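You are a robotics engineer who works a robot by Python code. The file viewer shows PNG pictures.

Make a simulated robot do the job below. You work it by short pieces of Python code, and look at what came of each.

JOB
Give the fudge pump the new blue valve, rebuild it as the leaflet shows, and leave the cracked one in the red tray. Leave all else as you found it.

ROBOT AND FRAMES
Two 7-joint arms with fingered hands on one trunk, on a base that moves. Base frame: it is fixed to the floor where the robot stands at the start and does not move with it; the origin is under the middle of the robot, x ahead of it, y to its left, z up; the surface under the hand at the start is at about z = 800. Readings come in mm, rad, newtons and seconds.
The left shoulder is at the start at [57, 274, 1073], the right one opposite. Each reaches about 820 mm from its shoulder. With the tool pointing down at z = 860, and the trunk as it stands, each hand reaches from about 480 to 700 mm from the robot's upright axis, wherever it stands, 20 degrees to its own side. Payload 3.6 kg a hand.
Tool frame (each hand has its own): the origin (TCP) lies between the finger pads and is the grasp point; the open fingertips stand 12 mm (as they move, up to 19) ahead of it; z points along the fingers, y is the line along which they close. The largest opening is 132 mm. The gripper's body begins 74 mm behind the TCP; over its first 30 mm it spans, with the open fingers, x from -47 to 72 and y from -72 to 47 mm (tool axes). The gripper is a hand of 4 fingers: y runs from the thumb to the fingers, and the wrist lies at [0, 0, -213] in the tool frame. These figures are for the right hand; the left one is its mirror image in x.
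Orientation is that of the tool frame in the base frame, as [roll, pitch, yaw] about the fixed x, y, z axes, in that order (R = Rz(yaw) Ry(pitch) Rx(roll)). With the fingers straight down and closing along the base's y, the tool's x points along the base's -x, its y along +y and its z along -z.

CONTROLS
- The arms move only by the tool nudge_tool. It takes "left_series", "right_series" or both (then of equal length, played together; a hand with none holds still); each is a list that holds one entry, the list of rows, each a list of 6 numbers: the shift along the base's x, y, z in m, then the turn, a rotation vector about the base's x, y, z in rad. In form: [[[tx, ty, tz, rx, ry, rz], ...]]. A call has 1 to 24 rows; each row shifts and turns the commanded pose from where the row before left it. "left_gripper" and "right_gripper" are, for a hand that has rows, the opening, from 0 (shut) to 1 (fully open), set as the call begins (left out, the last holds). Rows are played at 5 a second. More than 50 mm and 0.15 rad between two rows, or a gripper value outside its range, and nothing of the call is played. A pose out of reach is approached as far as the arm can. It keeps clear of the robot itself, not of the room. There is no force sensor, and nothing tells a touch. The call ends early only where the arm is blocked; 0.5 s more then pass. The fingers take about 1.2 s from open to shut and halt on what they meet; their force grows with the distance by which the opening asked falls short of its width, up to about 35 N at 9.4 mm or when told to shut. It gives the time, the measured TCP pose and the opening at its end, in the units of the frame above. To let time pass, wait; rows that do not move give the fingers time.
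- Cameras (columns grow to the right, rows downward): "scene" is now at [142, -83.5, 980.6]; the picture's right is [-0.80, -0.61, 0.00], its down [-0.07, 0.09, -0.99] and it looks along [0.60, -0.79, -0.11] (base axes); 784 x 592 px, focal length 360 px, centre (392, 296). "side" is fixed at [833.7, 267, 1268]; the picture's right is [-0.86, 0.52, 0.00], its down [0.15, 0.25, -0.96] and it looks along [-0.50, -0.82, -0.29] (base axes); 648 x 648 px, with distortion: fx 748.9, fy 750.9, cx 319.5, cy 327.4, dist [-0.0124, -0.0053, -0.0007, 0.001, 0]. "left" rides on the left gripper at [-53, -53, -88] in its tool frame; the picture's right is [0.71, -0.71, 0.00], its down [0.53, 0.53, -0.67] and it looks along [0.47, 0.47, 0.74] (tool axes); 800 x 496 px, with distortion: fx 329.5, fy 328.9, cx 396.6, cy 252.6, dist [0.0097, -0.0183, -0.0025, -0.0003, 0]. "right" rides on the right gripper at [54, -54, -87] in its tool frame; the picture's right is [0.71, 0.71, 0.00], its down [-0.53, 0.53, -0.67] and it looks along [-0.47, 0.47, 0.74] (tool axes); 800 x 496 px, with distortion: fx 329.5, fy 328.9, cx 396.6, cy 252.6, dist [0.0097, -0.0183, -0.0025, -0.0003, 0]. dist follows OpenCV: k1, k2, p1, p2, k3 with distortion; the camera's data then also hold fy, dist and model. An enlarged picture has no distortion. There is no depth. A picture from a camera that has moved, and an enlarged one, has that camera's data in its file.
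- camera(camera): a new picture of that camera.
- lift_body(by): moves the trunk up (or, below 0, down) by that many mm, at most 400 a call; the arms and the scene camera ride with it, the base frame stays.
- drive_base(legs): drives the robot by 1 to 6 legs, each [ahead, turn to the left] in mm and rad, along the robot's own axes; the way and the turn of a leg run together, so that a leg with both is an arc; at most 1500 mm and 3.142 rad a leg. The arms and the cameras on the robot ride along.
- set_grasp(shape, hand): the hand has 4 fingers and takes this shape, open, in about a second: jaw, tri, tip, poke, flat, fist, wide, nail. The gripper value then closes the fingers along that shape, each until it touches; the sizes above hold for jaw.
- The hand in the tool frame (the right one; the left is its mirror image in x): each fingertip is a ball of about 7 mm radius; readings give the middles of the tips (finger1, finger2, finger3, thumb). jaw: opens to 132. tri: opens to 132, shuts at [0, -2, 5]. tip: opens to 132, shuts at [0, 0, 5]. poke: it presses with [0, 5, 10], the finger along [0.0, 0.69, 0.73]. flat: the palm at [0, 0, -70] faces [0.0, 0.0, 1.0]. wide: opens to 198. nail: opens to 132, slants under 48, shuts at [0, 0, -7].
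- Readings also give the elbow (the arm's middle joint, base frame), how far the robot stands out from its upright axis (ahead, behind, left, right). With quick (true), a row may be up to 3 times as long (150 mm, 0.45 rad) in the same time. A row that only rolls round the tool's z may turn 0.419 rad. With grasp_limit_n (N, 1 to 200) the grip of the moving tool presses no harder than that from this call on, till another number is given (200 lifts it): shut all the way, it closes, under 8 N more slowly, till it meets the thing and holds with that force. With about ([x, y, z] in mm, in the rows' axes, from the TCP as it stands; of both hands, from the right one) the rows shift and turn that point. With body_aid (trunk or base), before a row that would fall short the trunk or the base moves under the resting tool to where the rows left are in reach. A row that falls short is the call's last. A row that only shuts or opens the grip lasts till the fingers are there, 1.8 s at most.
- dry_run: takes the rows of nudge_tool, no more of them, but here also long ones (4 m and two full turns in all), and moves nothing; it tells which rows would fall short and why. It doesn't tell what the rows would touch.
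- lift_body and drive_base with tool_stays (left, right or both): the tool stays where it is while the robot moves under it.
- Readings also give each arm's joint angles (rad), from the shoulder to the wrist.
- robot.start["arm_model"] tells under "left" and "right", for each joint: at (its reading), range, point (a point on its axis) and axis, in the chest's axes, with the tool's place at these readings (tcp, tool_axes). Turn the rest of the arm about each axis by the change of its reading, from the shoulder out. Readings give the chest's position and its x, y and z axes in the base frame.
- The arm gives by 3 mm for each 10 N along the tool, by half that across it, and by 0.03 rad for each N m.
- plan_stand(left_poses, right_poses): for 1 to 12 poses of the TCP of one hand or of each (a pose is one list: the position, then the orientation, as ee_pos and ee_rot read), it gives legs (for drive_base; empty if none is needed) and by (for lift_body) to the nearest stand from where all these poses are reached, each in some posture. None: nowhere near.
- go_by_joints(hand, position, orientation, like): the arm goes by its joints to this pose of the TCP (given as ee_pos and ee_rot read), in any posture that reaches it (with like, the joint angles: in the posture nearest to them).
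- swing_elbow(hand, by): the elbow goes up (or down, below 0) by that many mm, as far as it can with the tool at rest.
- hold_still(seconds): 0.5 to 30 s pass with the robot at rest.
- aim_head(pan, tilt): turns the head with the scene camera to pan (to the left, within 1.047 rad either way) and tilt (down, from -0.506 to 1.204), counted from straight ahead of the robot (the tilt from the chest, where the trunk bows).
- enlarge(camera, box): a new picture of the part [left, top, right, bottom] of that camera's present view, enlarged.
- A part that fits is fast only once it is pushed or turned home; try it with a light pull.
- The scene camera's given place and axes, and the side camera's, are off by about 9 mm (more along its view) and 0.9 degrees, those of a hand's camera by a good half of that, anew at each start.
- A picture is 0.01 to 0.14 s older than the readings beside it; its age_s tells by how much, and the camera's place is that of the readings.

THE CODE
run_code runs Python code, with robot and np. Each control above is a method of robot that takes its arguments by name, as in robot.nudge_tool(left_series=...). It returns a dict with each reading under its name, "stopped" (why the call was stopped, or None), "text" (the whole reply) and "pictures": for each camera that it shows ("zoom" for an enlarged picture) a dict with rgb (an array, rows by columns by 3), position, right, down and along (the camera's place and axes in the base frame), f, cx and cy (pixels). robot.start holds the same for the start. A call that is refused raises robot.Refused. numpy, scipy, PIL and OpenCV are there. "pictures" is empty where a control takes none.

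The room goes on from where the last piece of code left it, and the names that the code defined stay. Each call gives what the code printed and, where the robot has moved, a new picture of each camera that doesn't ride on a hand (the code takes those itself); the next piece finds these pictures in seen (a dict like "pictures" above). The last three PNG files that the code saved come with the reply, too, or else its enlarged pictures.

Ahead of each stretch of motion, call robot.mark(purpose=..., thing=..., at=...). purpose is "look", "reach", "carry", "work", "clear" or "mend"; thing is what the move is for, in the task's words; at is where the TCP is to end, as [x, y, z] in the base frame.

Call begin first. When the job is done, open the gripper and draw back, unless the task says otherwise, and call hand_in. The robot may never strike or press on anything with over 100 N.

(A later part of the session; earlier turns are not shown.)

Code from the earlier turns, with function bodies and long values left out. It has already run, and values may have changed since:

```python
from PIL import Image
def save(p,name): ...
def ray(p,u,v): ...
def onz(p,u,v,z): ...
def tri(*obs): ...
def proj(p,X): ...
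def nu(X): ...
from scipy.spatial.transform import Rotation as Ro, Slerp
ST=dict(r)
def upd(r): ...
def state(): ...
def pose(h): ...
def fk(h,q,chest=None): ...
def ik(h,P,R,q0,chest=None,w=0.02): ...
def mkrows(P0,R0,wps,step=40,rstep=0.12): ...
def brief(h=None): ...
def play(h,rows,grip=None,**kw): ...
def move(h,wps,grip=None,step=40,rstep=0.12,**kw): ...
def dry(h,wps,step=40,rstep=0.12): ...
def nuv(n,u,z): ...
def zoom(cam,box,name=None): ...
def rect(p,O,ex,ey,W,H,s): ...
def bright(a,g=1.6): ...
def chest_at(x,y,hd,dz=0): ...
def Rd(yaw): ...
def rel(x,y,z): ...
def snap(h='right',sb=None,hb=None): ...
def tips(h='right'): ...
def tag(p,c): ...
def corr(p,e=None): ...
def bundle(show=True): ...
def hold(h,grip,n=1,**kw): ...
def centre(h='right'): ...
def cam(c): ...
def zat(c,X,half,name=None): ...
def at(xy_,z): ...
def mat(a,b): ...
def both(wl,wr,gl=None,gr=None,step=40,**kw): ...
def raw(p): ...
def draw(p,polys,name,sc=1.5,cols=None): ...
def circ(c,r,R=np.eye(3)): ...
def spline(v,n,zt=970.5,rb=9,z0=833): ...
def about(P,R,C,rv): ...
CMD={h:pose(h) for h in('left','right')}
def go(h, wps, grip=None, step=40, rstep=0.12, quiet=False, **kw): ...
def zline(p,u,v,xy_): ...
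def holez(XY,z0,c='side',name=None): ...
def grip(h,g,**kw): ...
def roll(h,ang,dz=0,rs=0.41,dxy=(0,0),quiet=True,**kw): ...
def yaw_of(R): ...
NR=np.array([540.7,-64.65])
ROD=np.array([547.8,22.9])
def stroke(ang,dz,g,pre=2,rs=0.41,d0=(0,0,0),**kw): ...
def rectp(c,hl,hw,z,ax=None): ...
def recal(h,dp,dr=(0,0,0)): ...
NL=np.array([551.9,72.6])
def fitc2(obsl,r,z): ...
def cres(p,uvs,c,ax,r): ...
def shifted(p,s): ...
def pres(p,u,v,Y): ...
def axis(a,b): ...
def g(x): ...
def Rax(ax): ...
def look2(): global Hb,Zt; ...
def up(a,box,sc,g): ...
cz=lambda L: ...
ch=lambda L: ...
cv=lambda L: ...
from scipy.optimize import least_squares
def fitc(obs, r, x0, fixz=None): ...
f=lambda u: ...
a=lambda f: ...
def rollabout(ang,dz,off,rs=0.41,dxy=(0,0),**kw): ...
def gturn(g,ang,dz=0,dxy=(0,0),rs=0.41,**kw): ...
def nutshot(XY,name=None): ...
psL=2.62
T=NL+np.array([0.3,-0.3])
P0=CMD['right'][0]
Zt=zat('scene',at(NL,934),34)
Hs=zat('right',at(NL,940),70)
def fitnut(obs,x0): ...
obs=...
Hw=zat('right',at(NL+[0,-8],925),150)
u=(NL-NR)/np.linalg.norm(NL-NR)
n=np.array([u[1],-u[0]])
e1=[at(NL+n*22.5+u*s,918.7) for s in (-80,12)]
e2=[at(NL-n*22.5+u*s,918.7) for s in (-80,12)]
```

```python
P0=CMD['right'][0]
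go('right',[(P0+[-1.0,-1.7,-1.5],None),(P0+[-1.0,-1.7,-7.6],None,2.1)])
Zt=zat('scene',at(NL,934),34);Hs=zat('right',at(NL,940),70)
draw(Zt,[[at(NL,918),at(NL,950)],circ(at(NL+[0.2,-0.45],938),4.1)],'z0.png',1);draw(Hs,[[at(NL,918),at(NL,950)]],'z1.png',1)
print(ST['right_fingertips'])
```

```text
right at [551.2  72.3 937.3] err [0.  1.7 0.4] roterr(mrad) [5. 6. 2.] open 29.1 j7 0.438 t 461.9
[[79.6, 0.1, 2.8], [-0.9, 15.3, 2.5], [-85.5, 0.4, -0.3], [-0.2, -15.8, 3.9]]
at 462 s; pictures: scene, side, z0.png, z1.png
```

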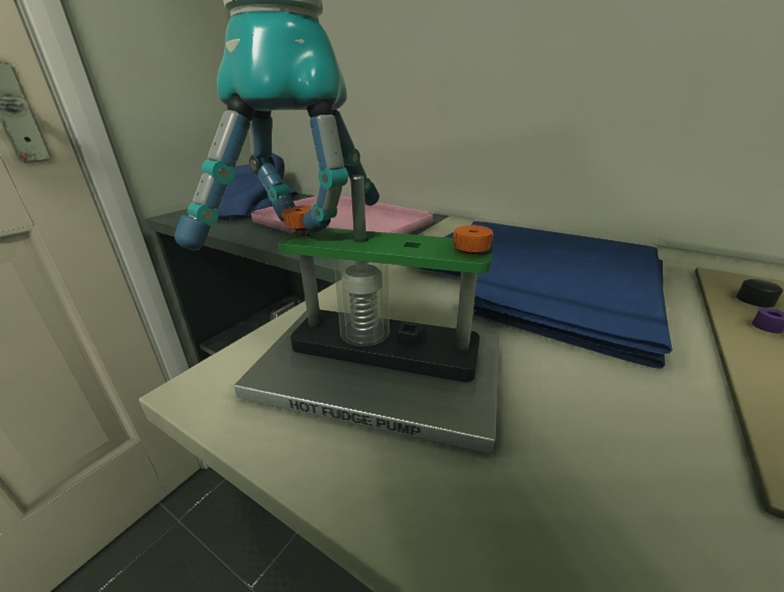

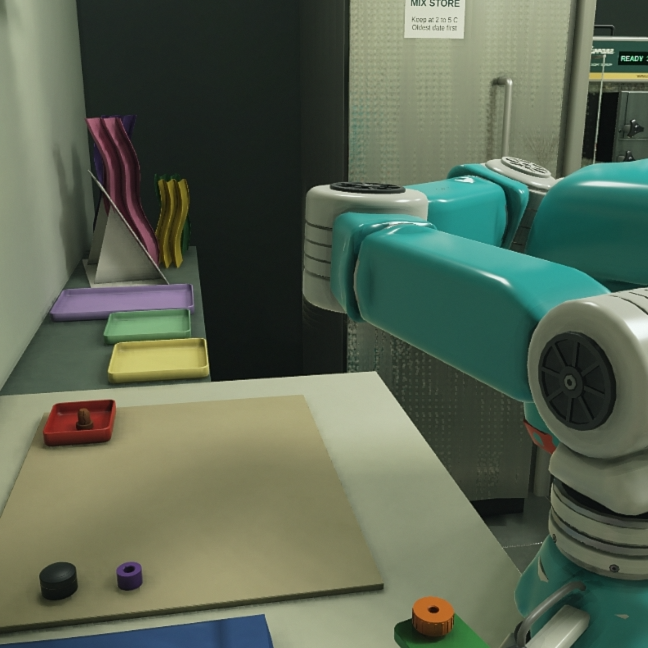

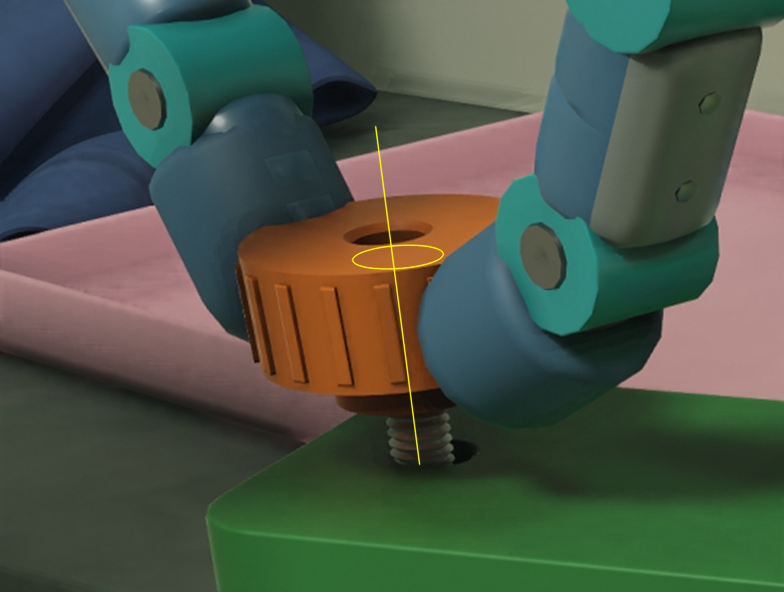

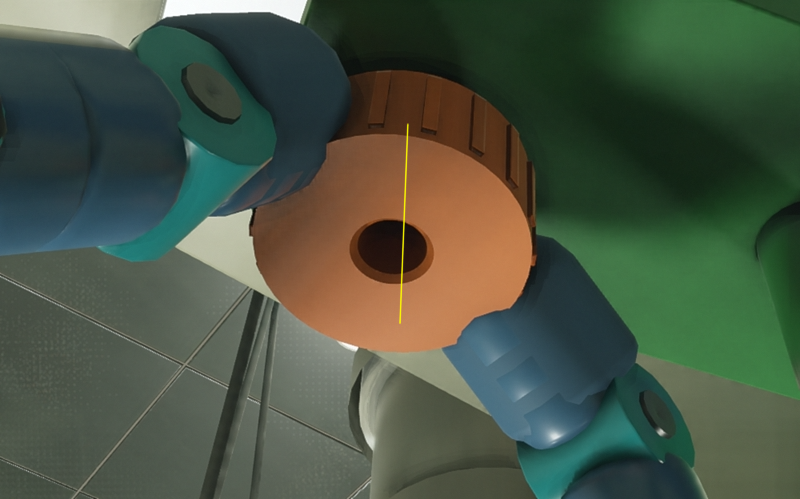

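```python
obs=[(Zt,13.3,0,[(239,250),(270,224),(360,200),(430,194),(490,197),(280,273),(350,274),(420,265)]),(Zt,4.1,0,[(344,239),(434,229)]),
     (Hs,13.3,0,[(253,232),(400,133),(533,250),(400,352),(300,322),(490,165)]),(Hs,4.1,0,[(349,251),(434,251),(392,284)])]
x,f=fitnut(obs,[552,73,940,0,0]);print(x,f)
print(x[:3]+Ro.from_rotvec([x[3]/100,x[4]/100,0]).as_matrix()@np.array([0,0,-15.]))
print('stud',zline(Zt,420,440,NL))
Z2=zat('scene',at(NL,928),17);Image.fromarray(bright(np.asarray(Z2['rgb']),1.8)).save('z0.png')
```

```text
[551.92  73.31 940.23  -4.64  -1.96] [-4.9 -1.1  0.3  0.1  0.2  0.9  0.8  0.2 -3.9  7.1  1.4 -0.2 -3.7 -0.1
  3.2  0.5  2.8 -4.4  0.3]
[552.21  72.61 925.25]
stud (920.36, array([ 0.16, -0.33]))
at 462 s; pictures: z0.png
```

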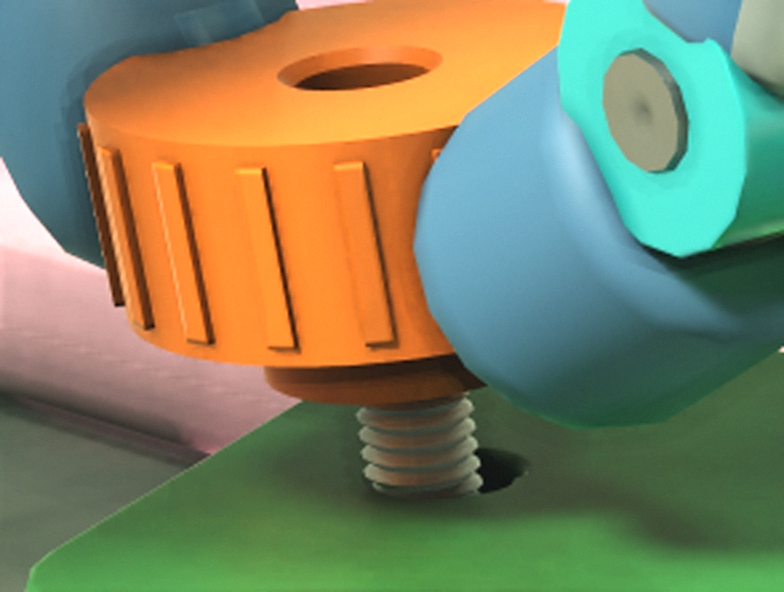

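```python
robot.mark(purpose="work",thing="left nut",at=[551.9,72.6,936])
rollabout(-0.62,0.0,(0.7,1.0),rs=0.15,dxy=(0.4,-0.8))
Zt=zat('scene',at(NL,934),34);Hs=zat('right',at(NL,940),70)
draw(Zt,[[at(NL,918),at(NL,950)],circ(at(NL+[0.2,-0.45],938),4.1)],'z0.png',1);draw(Hs,[[at(NL,918),at(NL,950)]],'z1.png',1)
print(ST['right_fingertips'])
```

```text
right at [552.2  73.1 933.4] err [ 1.1  2.7 -3.5] roterr [7. 0. 5.] open 29.1 j7 1.058 t 463.4 centre [551.7  74.8 933.4]
[[81.9, 0.3, 2.2], [-0.9, 15.3, 2.5], [-85.5, 0.4, -0.3], [-0.2, -15.8, 3.9]]
at 463 s; pictures: scene, side, z0.png, z1.png
```

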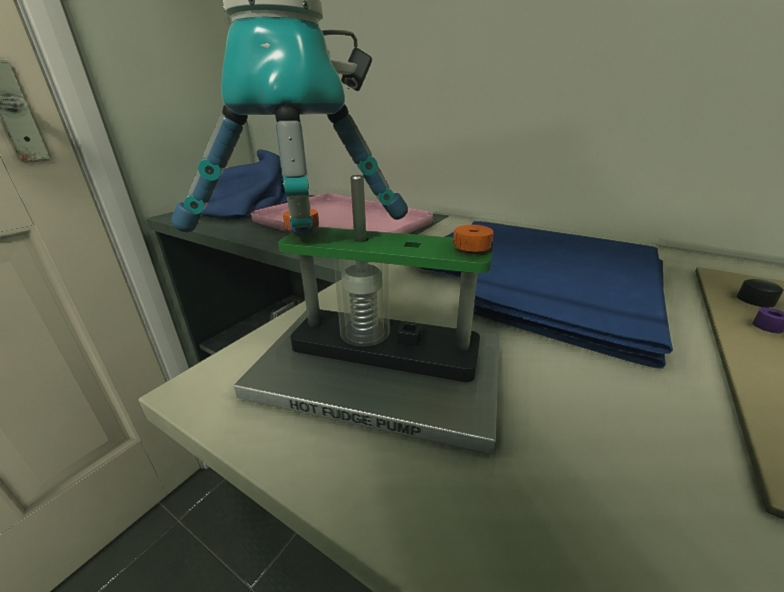

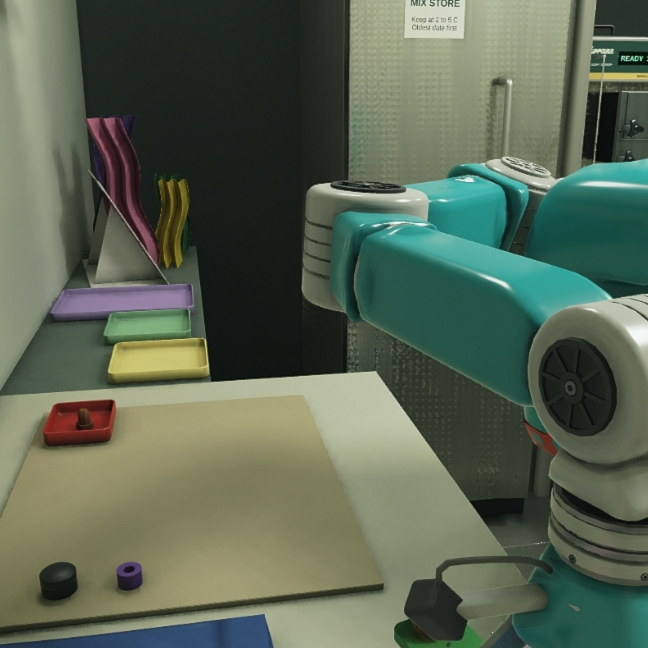

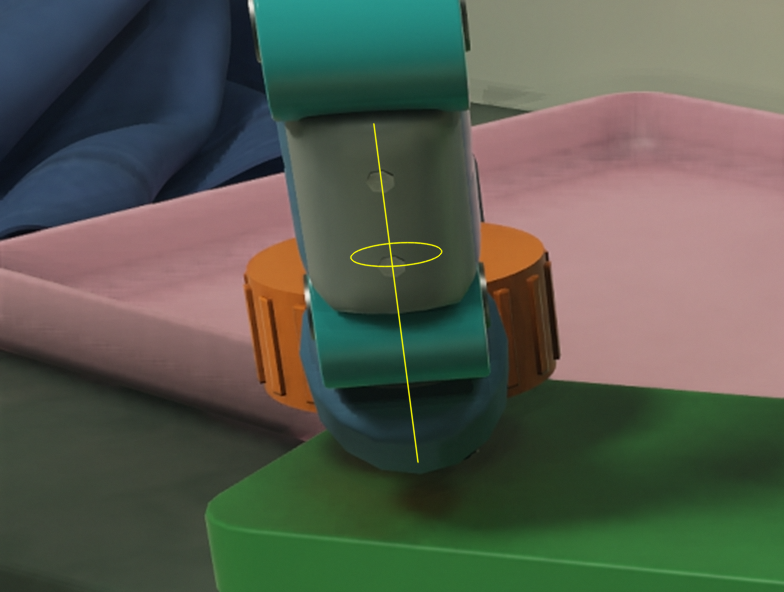

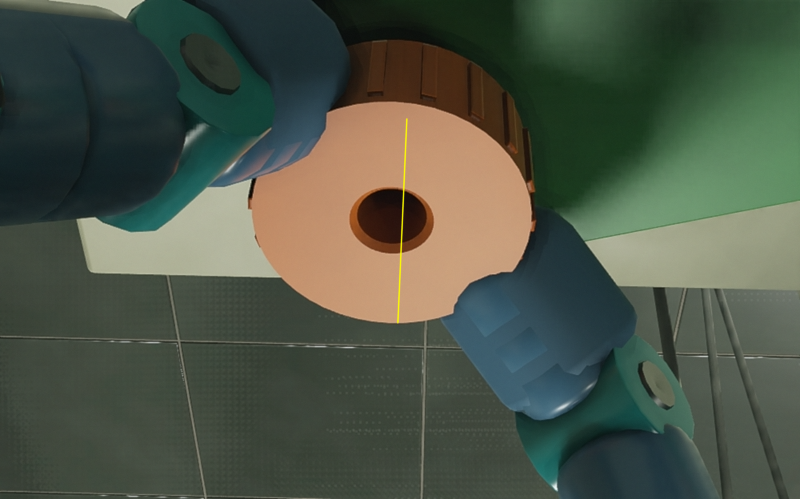

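```python
Zf=zat('scene',at(NL+[10,-45],975),55);save(Zf,'z0.png')
P,R=pose('right')
pl=[]
for r in (40,45,50,55,60): pl.append([P+R@np.array([r,0,-h]) for h in (20,60)])
for h in (20,30,40,50,60): pl.append([P+R@np.array([r,0,-h]) for r in (40,60)])
draw(Zf,pl,'z0.png',1.4);print(P)
```

```text
[552.2  73.1 933.4]
at 463 s; pictures: z0.png
```

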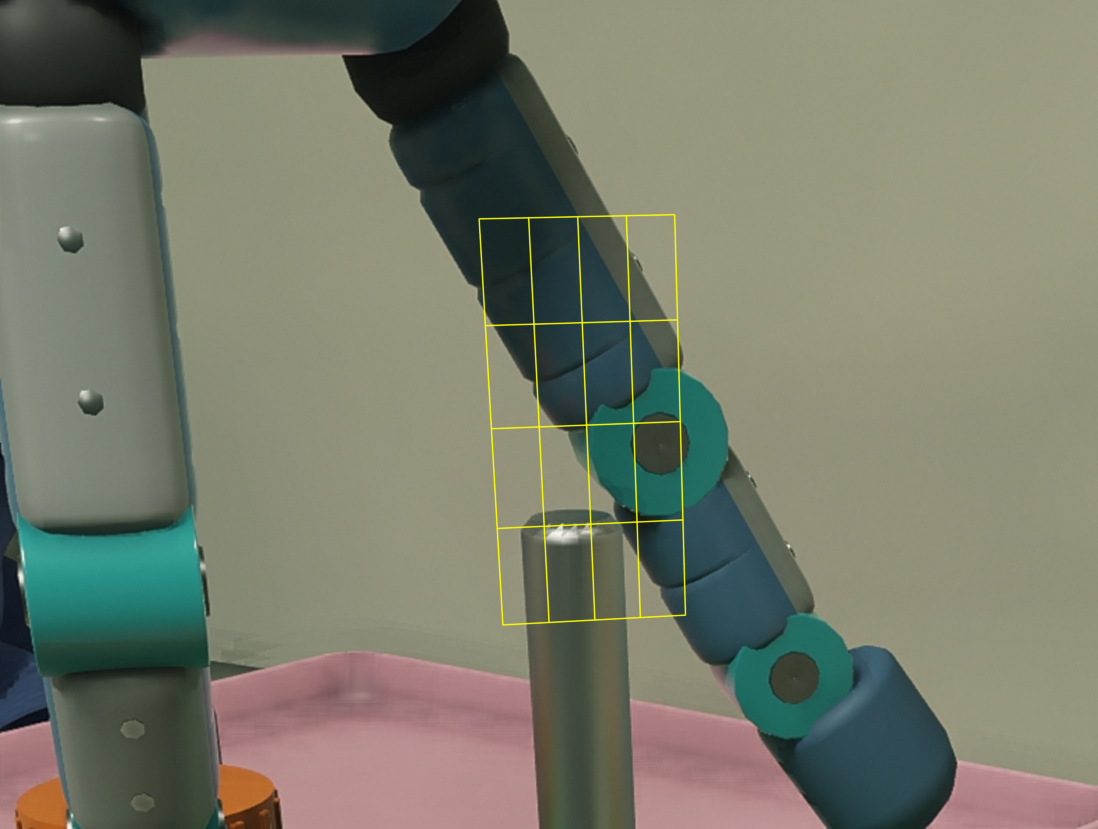

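```python
P0=CMD['right'][0];tg=np.array([551.9,70.4,939.8])
stroke(0.70,tg[2]-P0[2],0.28,pre=4,d0=(tg[0]-P0[0],tg[1]-P0[1],0))
print(yaw_of(CMD['right'][1]))
Zt=zat('scene',at(NL,934),34);draw(Zt,[[at(NL,918),at(NL,950)],circ(at(NL+[0.2,-0.45],938),4.1)],'z0.png',1)
Hs=zat('right',at(NL,937),70);P,R=pose('right');draw(Hs,[circ(at(P[:2],937.6),13.3),[at(P[:2],937.6)]],'z1.png',1)
print(ST['right_fingertips'])
```

```text
at [551.5  71.  938.3] err [-0.4  0.6 -1.5] rot [1. 3. 2.] open 37.4 j7 0.354 tips [ 92.2  23.2 -90.2 -22.6] t 465.1 chest 1121.0
-3.5831853071795865
[[92.2, 0.4, -6.0], [0.2, 23.2, 4.0], [-90.2, -0.2, -4.4], [-0.8, -22.6, 3.9]]
at 465 s; pictures: scene, side, z0.png, z1.png
```

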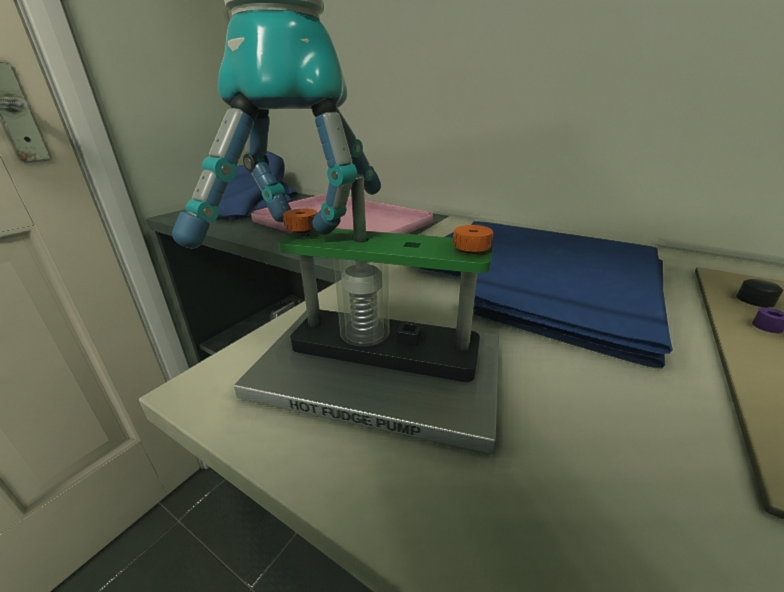

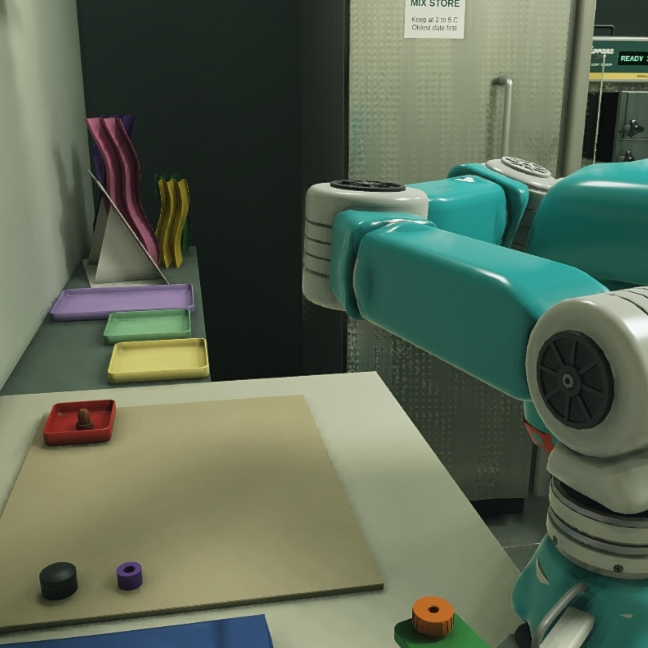

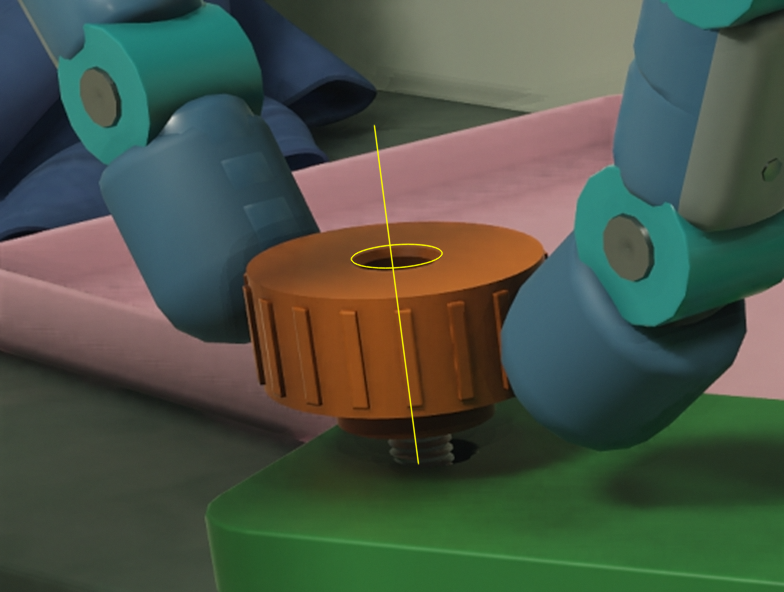

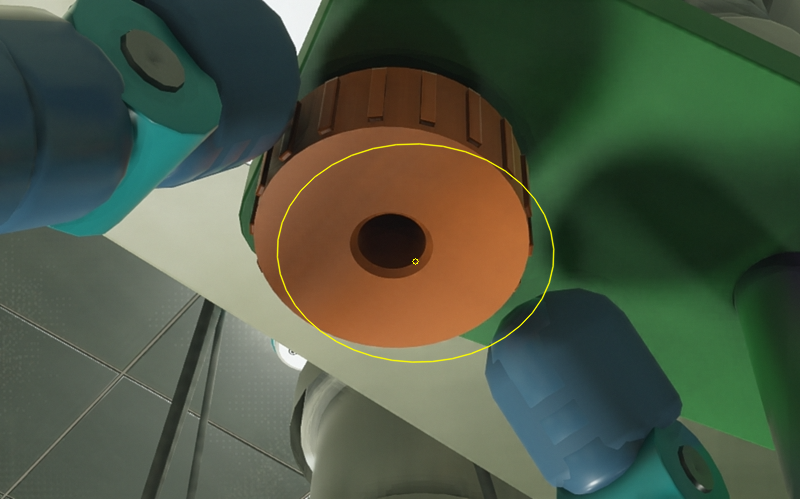

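```python
def nutL_z(name=None,z0=937):
    p=zat('scene',at(NL,934),34);a=np.asarray(p['rgb']).astype(float)
    m=((a[...,0]>1.55*a[...,1])&(a[...,0]>2.6*a[...,2])&(a[...,0]>70))
    cc=proj(p,at(NL+[0.2,-0.45],z0));u=int(round(cc[0]))
    tops=[np.argmax(m[:,k]) for k in range(u-12,u+13,4)]
    v=np.median(tops)-0.5
    o=np.array(p['position']);d=NL-o[:2];d/=np.linalg.norm(d)
    z=zline(p,u,v,NL+d*13.3)[0]
    if name:draw(p,[[at(NL,918),at(NL,950)],circ(at(NL+[0.2,-0.45],z),4.1)],name,1)
    return z
print('z',nutL_z())
stroke(-2.42,-0.6,0.15,pre=2,d0=(-0.2,1.9,-2.0),grasp_limit_n=200)
print('z',nutL_z('z0.png'))
stroke(2.42,1.2,0.28,pre=4)
print('z',nutL_z('z1.png'))
Hs=zat('right',at(NL,937),70);P,R=pose('right');draw(Hs,[circ(at(P[:2],937.2),13.3),[at(P[:2],937.2)]],'z2.png',1)
```

```text
z 937.61
at [552.6  73.8 933.5] err [ 0.9  1.5 -3.7] rot [ 4. -7. -1.] open 24.2 j7 2.779 tips [ 83.8  15.7 -77.3 -16.3] t 467.2 chest 1121.0
z 937.36
at [551.1  72.7 936.9] err [-0.6  0.4 -1.5] rot [-1.  7.  6.] open 37.5 j7 0.342 tips [ 95.5  24.7 -89.4 -24.7] t 469.7 chest 1124.3
z 937.36
at 470 s; pictures: scene, side, z0.png, z1.png, z2.png
```

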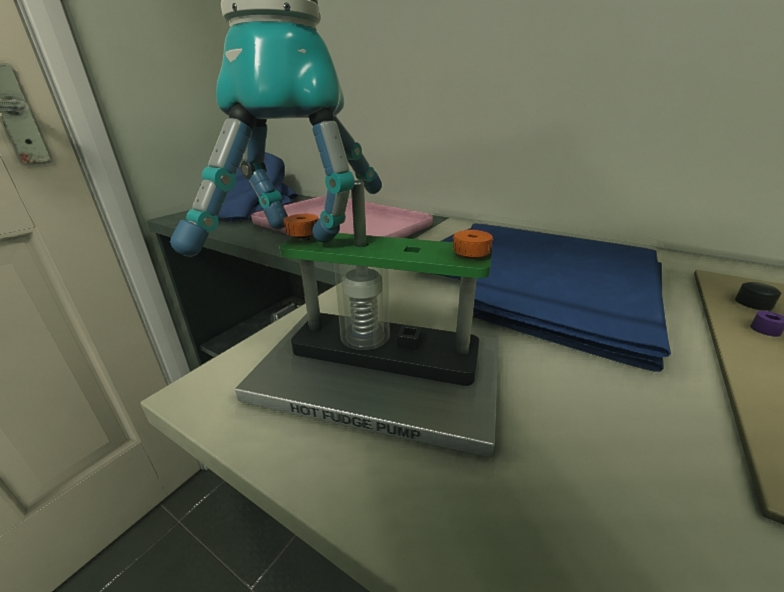

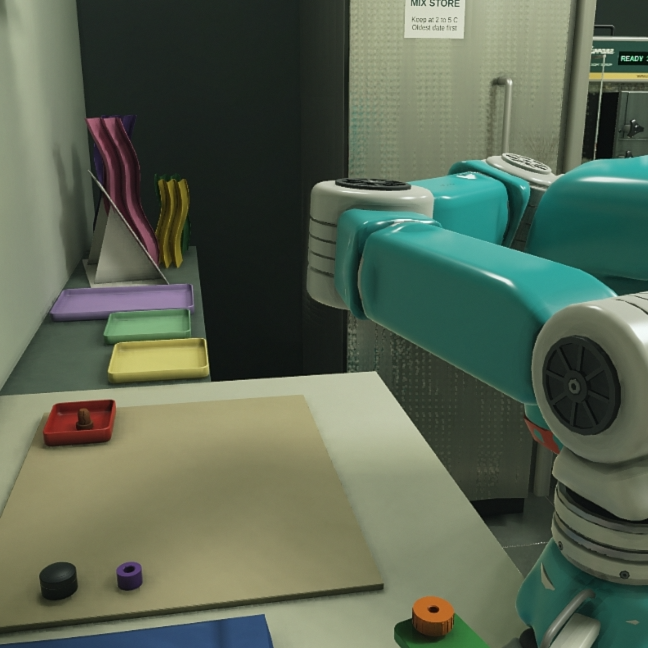

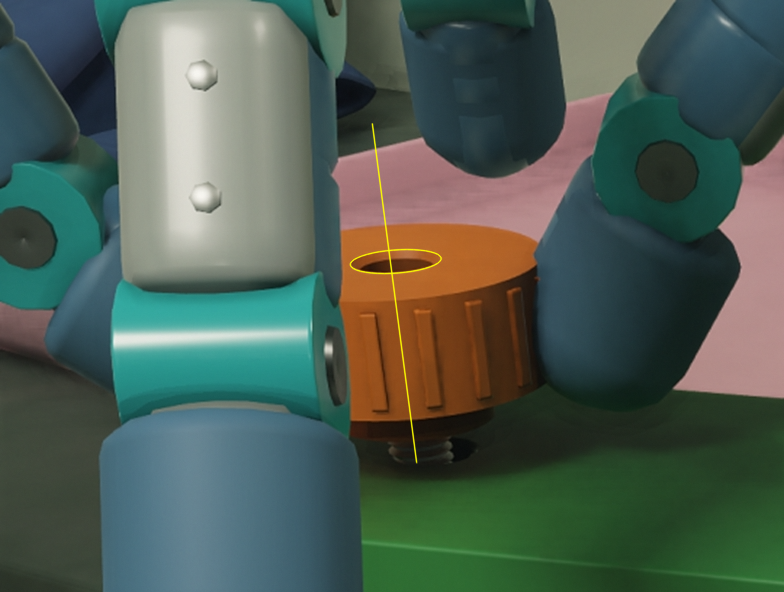

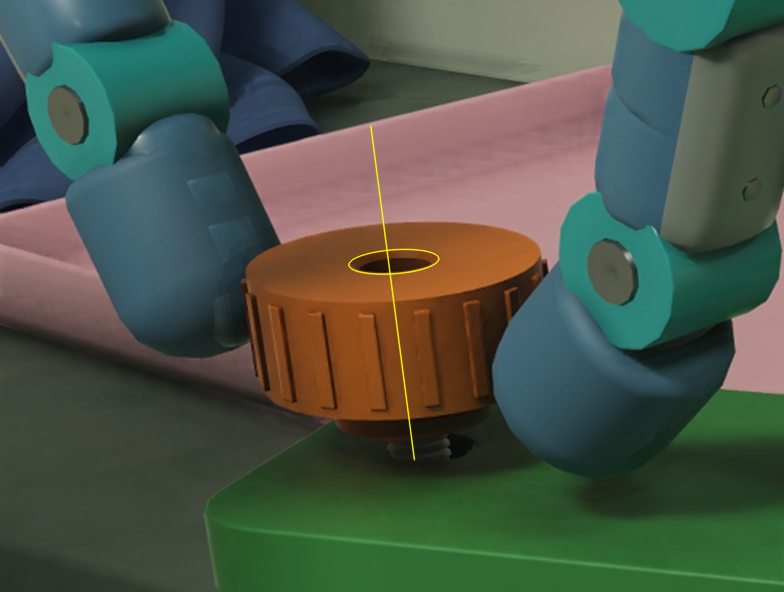

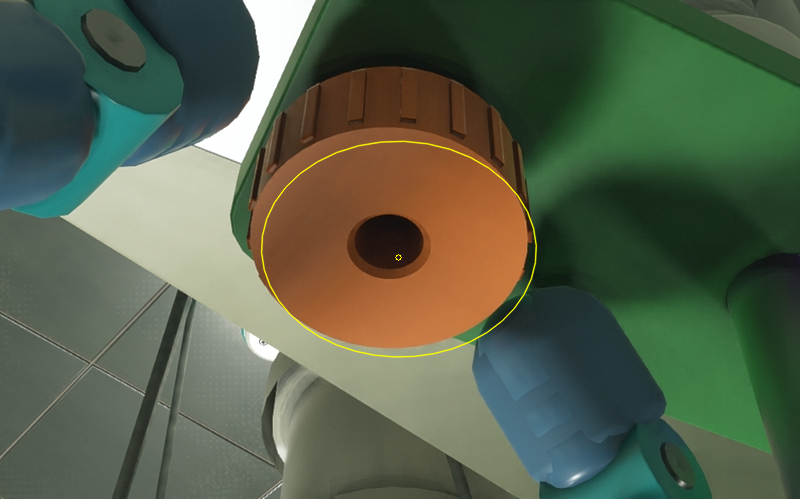

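```python
def rodtop():
    p=zat('scene',at(ROD,945),30);g=np.asarray(p['rgb']).astype(float)
    return p
zc=937.36
first=True
for k in range(4):
    d0=(0.2,0.3,zc+2.2-CMD['right'][0][2]) if first else (0,0,0);first=False
    stroke(-2.42,-0.385,0.15,pre=1 if k else 2,d0=d0)
    stroke(2.42,0,0.28,pre=4)
    print('   z',nutL_z('z1.png',936))
```

```text
at [553.5  74.7 935.8] err [ 1.6  2.1 -3.4] rot [ 5. -5. -0.] open 25.0 j7 2.775 tips [ 79.   14.8 -80.9 -16.7] t 471.7 chest 1124.8
at [552.4  74.9 937.1] err [ 0.5  2.3 -2.1] rot [-2.  6. 12.] open 37.7 j7 0.337 tips [ 96.   25.3 -92.4 -25. ] t 474.2 chest 1124.4
   z 937.06
at [552.2  75.  935.2] err [ 0.3  2.4 -3.6] rot [-0. -2.  3.] open 24.3 j7 2.772 tips [ 81.9  14.5 -84.9 -16.9] t 476.0 chest 1124.8
at [551.5  73.8 936.3] err [-0.4  1.2 -2.5] rot [-0.  8. 10.] open 37.1 j7 0.34 tips [ 96.5  24.8 -95.3 -25.2] t 478.6 chest 1126.1
   z 936.82
at [551.6  75.3 935.4] err [-0.3  2.7 -3. ] rot [ 1. -4.  4.] open 23.8 j7 2.77 tips [ 80.5  14.8 -78.3 -17.4] t 480.4 chest 1126.4
at [550.6  75.9 935.3] err [-1.3  3.3 -3.1] rot [ 3.  5. 10.] open 35.8 j7 0.342 tips [ 95.7  27.2 -95.6 -25.5] t 482.9 chest 1126.4
   z 936.54
at [554.5  74.5 935.5] err [ 2.6  1.9 -2.5] rot [  5. -10.  -1.] open 23.6 j7 2.772 tips [ 80.   16.3 -79.  -17.1] t 484.7 chest 1125.8
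at [552.3  72.2 935.1] err [ 0.4 -0.4 -2.9] rot [3. 4. 8.] open 38.3 j7 0.344 tips [ 91.8  24.8 -96.2 -24.5] t 487.2 chest 1125.1
   z 936.21
at 487 s; pictures: scene, side, z1.png
```

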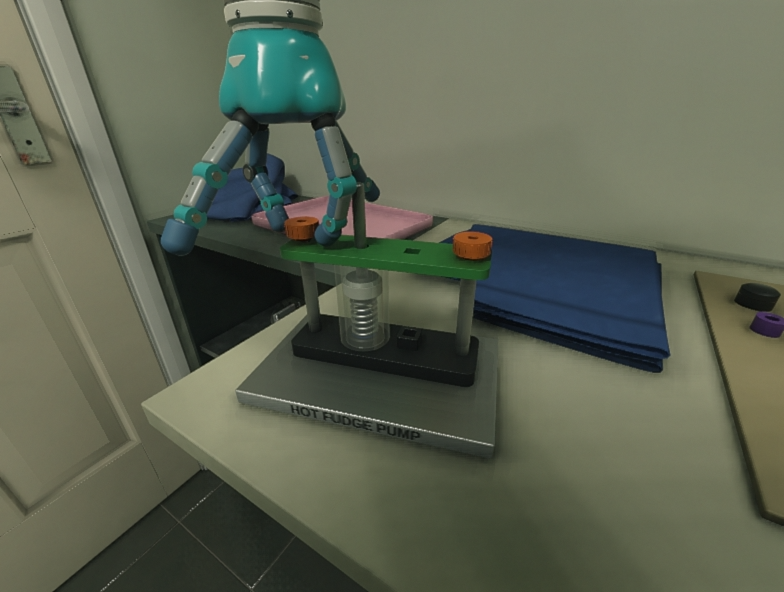

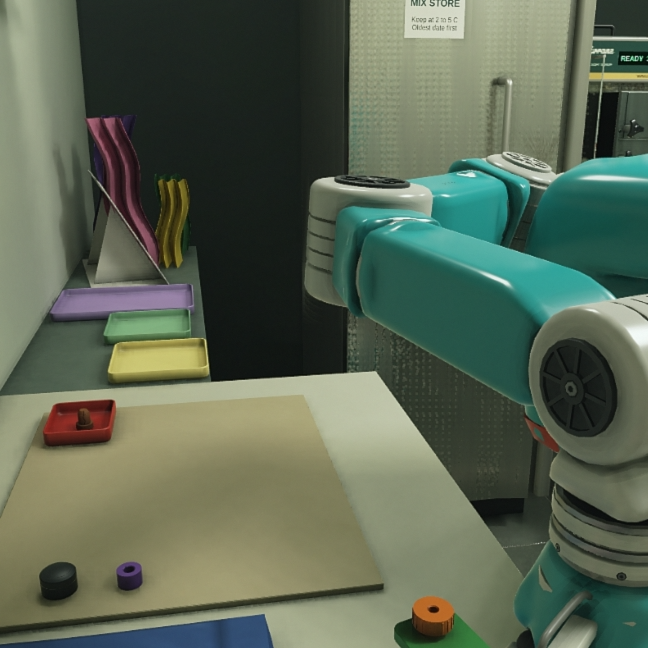

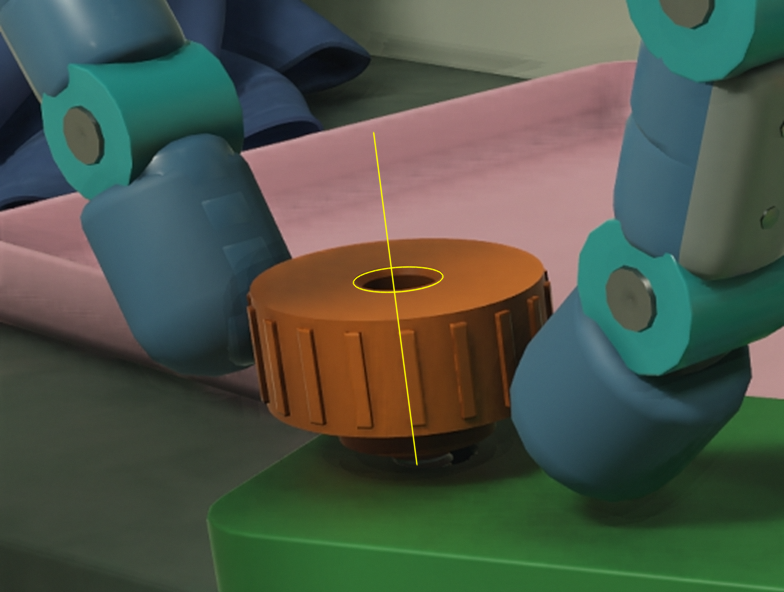

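```python
zc=936.21
for k in range(8):
    d0=(0,0,zc+2.5-CMD['right'][0][2])
    stroke(-2.42,-0.3,0.15,pre=2,d0=d0)
    stroke(2.42,0,0.28,pre=4)
    z=nutL_z('z1.png',935);print('   z',z)
    if z<934.15 or abs(z-(zc-0.3))>0.3: zc=z;break
    zc=z
```

```text
at [553.5  74.2 935.2] err [ 1.6  1.6 -3.2] rot [ 3. -2. -1.] open 24.2 j7 2.768 tips [ 85.3  16.1 -79.3 -16.4] t 489.3 chest 1126.9
at [552.3  74.5 936.1] err [ 0.4  1.9 -2.3] rot [-5.  8. 11.] open 36.1 j7 0.337 tips [ 96.3  25.2 -96.  -24.8] t 491.7 chest 1126.4
   z 935.96
at [554.4  74.4 934.7] err [ 2.5  1.8 -3.5] rot [ 2. -2. -2.] open 23.4 j7 2.773 tips [ 85.6  16.7 -79.8 -15.5] t 493.8 chest 1127.6
at [551.8  74.3 935.5] err [-0.1  1.7 -2.7] rot [-0.  3. 13.] open 37.2 j7 0.339 tips [ 94.7  25.1 -96.2 -24.5] t 496.3 chest 1127.4
   z 935.49
at [553.6  73.8 933.6] err [ 1.7  1.2 -4.1] rot [ 0. -6.  3.] open 24.0 j7 2.773 tips [ 85.   16.  -78.7 -16.4] t 498.4 chest 1118.8
at [550.4  73.2 934.4] err [-1.5  0.6 -3.3] rot [-4.  6.  7.] open 37.4 j7 0.346 tips [ 92.6  24.2 -94.2 -24.8] t 500.8 chest 1119.9
   z 935.27
at [551.6  73.5 935.6] err [-0.3  0.9 -1.9] rot [ 3. -5.  3.] open 22.2 j7 2.773 tips [ 78.1  16.5 -79.8 -17.6] t 503.0 chest 1125.2
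at [551.4  74.5 936.4] err [-0.5  1.9 -1.1] rot [ 2.  5. 12.] open 36.1 j7 0.337 tips [ 96.2  25.  -91.8 -25.2] t 505.7 chest 1125.4
   z 934.84
at [553.2  73.5 934.7] err [ 1.3  0.9 -2.3] rot [-2. -3. 10.] open 24.2 j7 2.761 tips [ 76.2  15.8 -76.8 -16.9] t 507.8 chest 1127.9
at [552.4  73.5 935.1] err [ 0.5  0.9 -1.9] rot [ 5.  4. 12.] open 37.3 j7 0.337 tips [ 97.   25.3 -96.3 -24.6] t 510.3 chest 1127.9
   z 934.56
at [552.7  74.4 934.8] err [ 0.8  1.8 -2. ] rot [ 1. -2.  5.] open 22.6 j7 2.765 tips [ 76.3  16.2 -84.7 -17. ] t 512.4 chest 1125.7
at [550.1  74.2 936.3] err [-1.8  1.6 -0.5] rot [-2.  5. 18.] open 38.0 j7 0.333 tips [ 91.7  24.9 -91.8 -25.9] t 514.9 chest 1125.1
   z 934.23
at [553.3  75.  935.2] err [ 1.4  2.4 -1.2] rot [-2. -4. 10.] open 25.9 j7 2.761 tips [ 84.5  16.3 -84.7 -16.7] t 516.9 chest 1120.3
at [551.   73.6 935.3] err [-0.9  1.  -1.1] rot [-2.  5. 18.] open 38.1 j7 0.333 tips [ 92.5  25.1 -96.7 -24.8] t 519.5 chest 1120.9
   z 933.83
at 519 s; pictures: scene, side, z1.png
```

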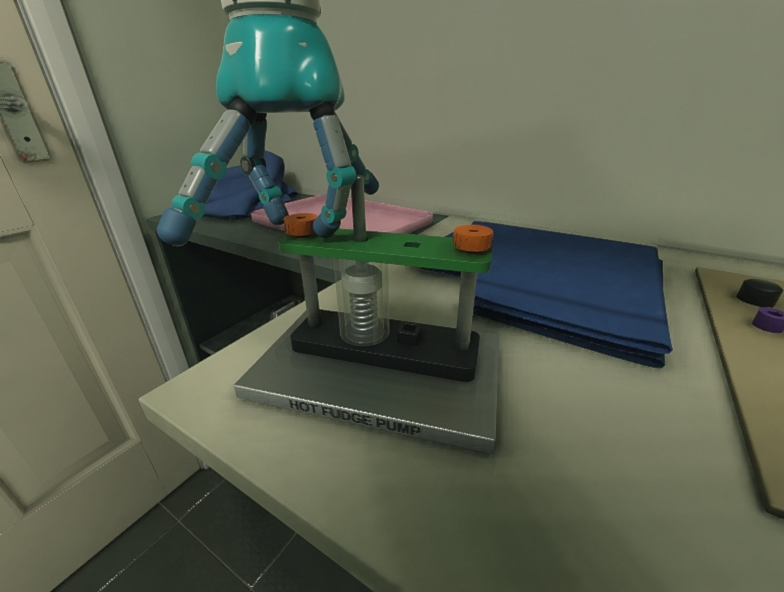

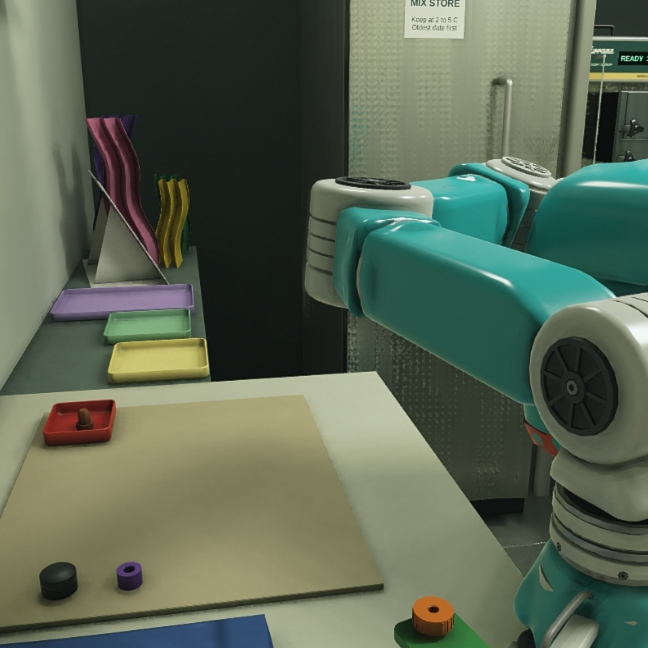

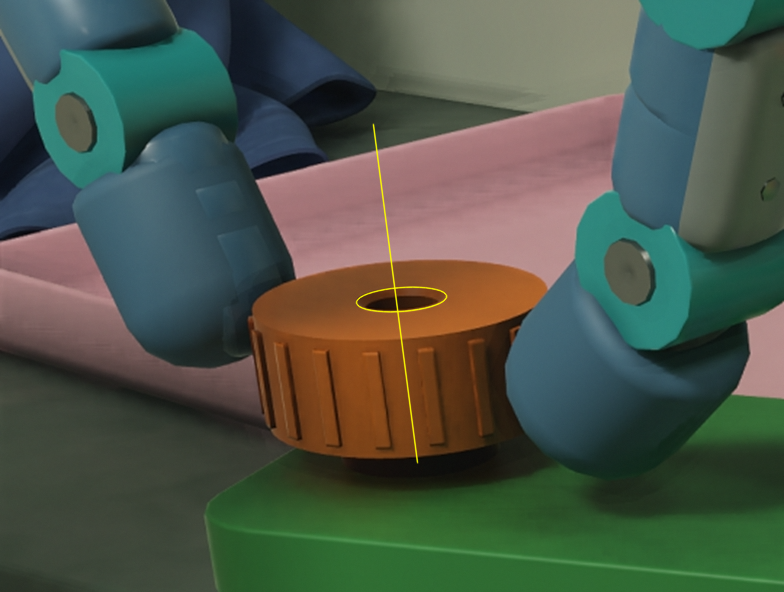

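```python
stroke(-2.42,-0.3,0.15,pre=2,d0=(0,0,-1.3))
print('   z',nutL_z('z0.png',934));B=nutshot(NL,'z1.png');print(ST['right_fingertips'])
p=zat('scene',at(NR,934),34);draw(p,[circ(at(NR,933.6),4.1),circ(at(NR,933.6),13.3)],'z2.png',1)
```

```text
at [552.9  73.3 933.4] err [ 1.   0.7 -1.4] rot [-3. -5. 13.] open 23.9 j7 2.759 tips [ 85.2  15.8 -79.1 -16.7] t 521.5 chest 1130.1
   z 933.65
[[85.2, 0.0, -0.6], [-0.2, 15.8, 3.7], [-79.1, 0.2, 1.9], [0.4, -16.7, 4.1]]
at 521 s; pictures: scene, side, z0.png, z1.png, z2.png
```

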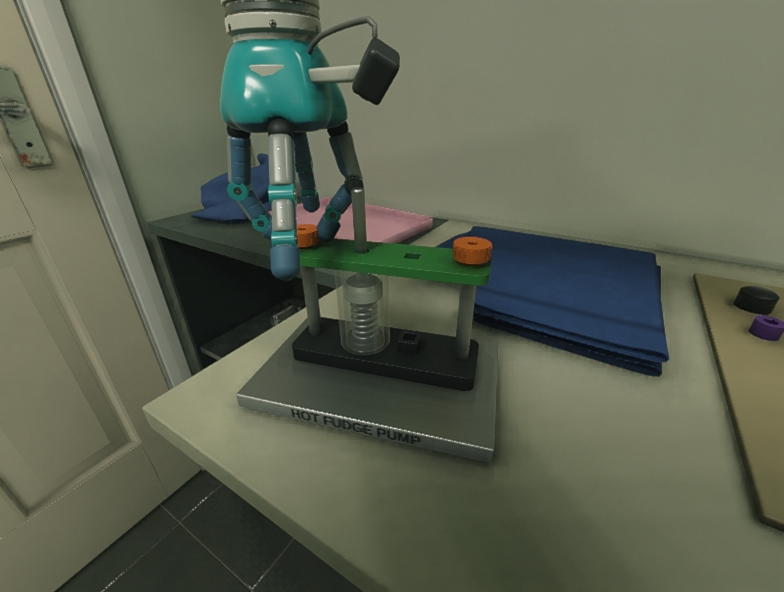

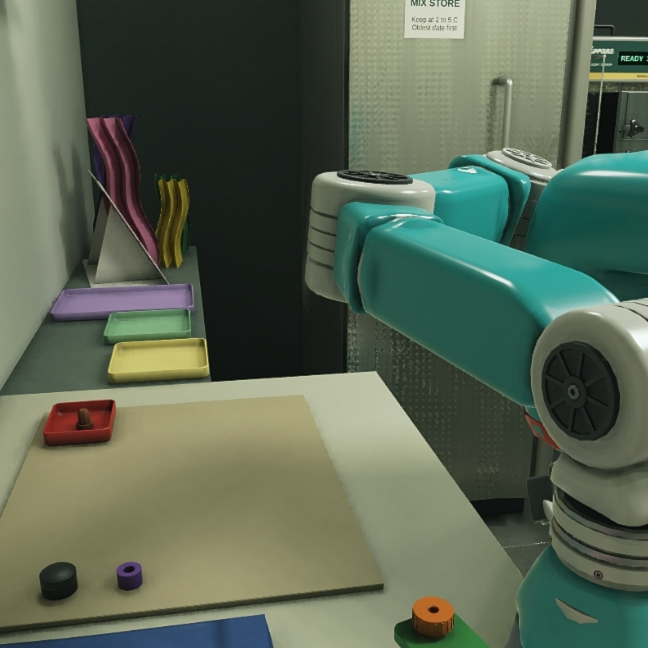

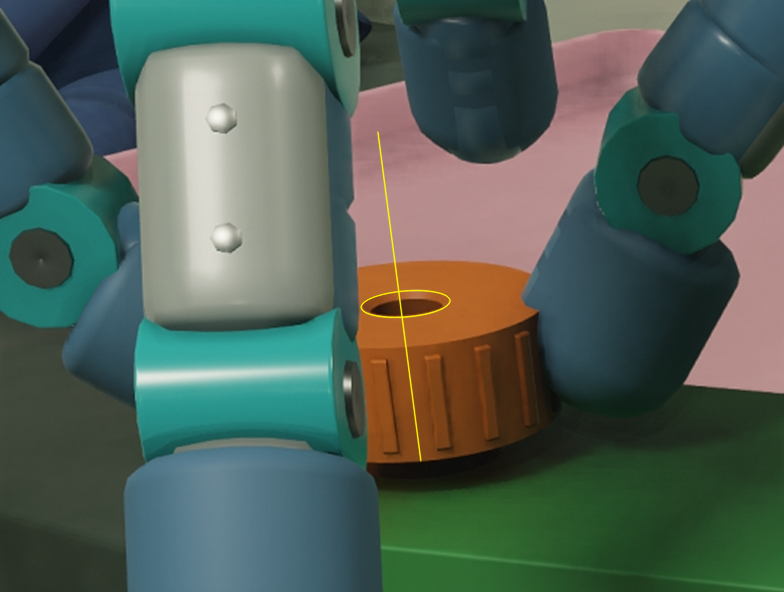

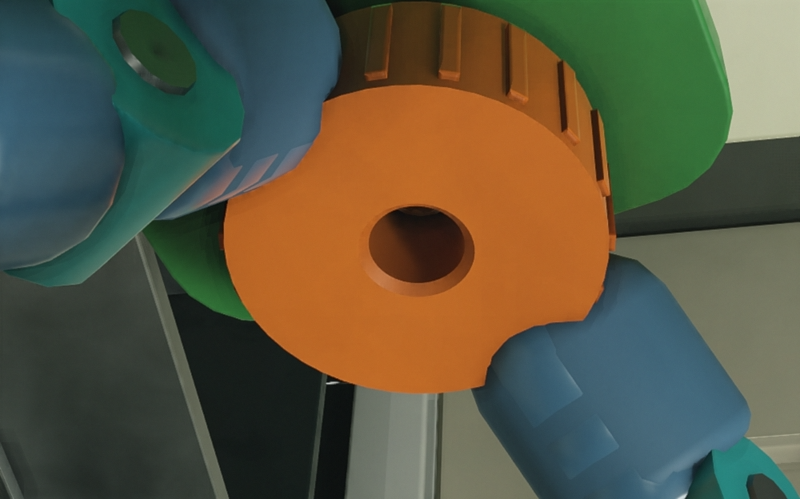

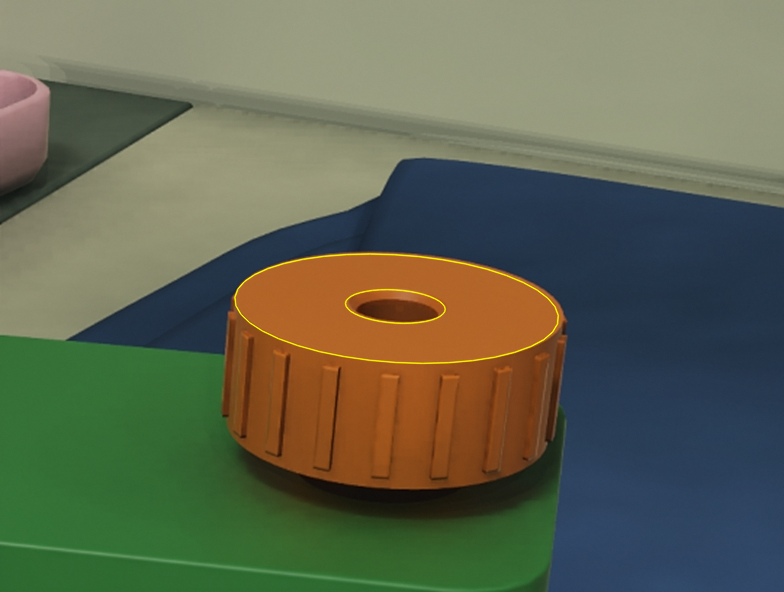

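```python
stroke(0.55,7.0,0.28,pre=3)
upd(robot.set_grasp(shape='jaw',hand='right'))
P0=CMD['right'][0];print(P0,yaw_of(CMD['right'][1]))
go('right',[(P0+[0,0,0.05],Rd(0.87)),(P0+[0,0,0.1],Rd(0.91)),(P0+[0,0,0.15],Rd(0.95)),(P0+[0,0,0.2],Rd(0.98)),(P0+[0,0,-2],Rd(1.0)),(P0+[-0.2,-0.3,-6.0],Rd(1.0),2)],grip=0.27)
print(ST['right_fingertips'])
print('   z',nutL_z('z0.png',934));A=nutshot(NL,'z1.png')
```

```text
Traceback (most recent call last):
  File "code153", line 1, in <module>
    stroke(0.55,7.0,0.28,pre=3)
    ~~~~~~^^^^^^^^^^^^^^^^^^^^^
  File "code53", line 4, in stroke
    r=play(h,[[float(x) for x in w] for w in rows],g,**kw)
  File "code11", line 47, in play
    r=upd(robot.nudge_tool(**a,**kw))
          ~~~~~~~~~~~~~~~~^^^^^^^^^^
Refused: row 4 steps farther than a row can; nothing moved
at 521 s; pictures: scene, side
```

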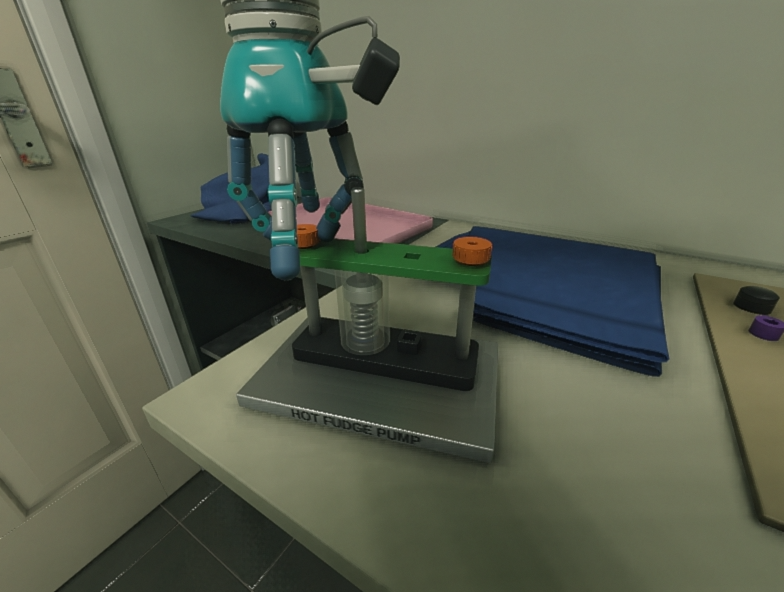

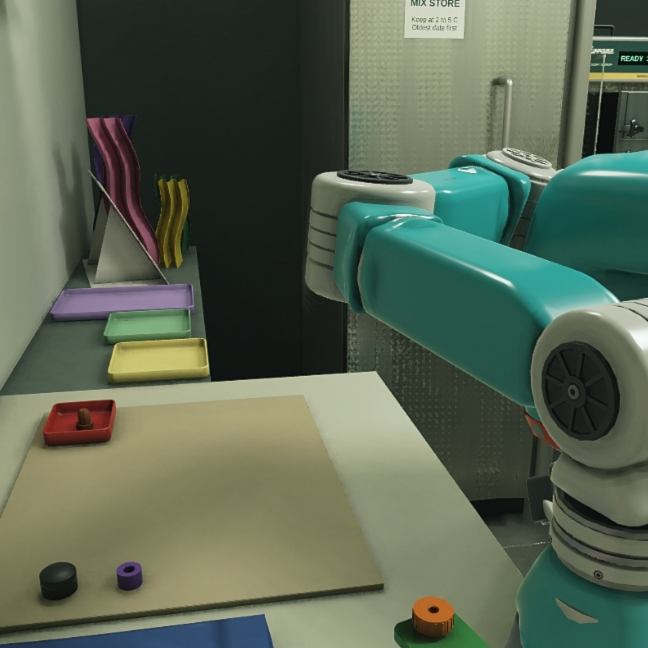

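```python
stroke(0.55,7.0,0.28,pre=3,rs=0.14)
upd(robot.set_grasp(shape='jaw',hand='right'))
P0=CMD['right'][0];print(P0,yaw_of(CMD['right'][1]))
go('right',[(P0+[0,0,0.05],Rd(0.87)),(P0+[0,0,0.1],Rd(0.91)),(P0+[0,0,0.15],Rd(0.95)),(P0+[0,0,0.2],Rd(0.98)),(P0+[0,0,-1],Rd(1.0)),(P0+[-0.2,-0.3,-6.0],Rd(1.0),2)],grip=0.27)
print(ST['right_fingertips'])
print('   z',nutL_z('z0.png',934));A=nutshot(NL,'z1.png')
```

```text
at [550.4  73.1 942. ] err [-1.5  0.5  0.2] rot [ 7. -3. 18.] open 36.8 j7 2.211 tips [ 95.1  24.9 -95.7 -25.5] t 523.4 chest 1130.0
[551.9   72.6  941.83] 0.8300000000000001
right at [549.6  73.3 935.1] err [-2.1  1.  -0.7] roterr(mrad) [4. 1. 9.] open 38.3 j7 2.046 t 526.4
[[20.0, 0.0, 4.2], [0.4, 19.5, 4.1], [-20.0, -0.5, 3.9], [0.0, -26.3, 3.8]]
   z 933.7
at 526 s; pictures: scene, side, z0.png, z1.png
```

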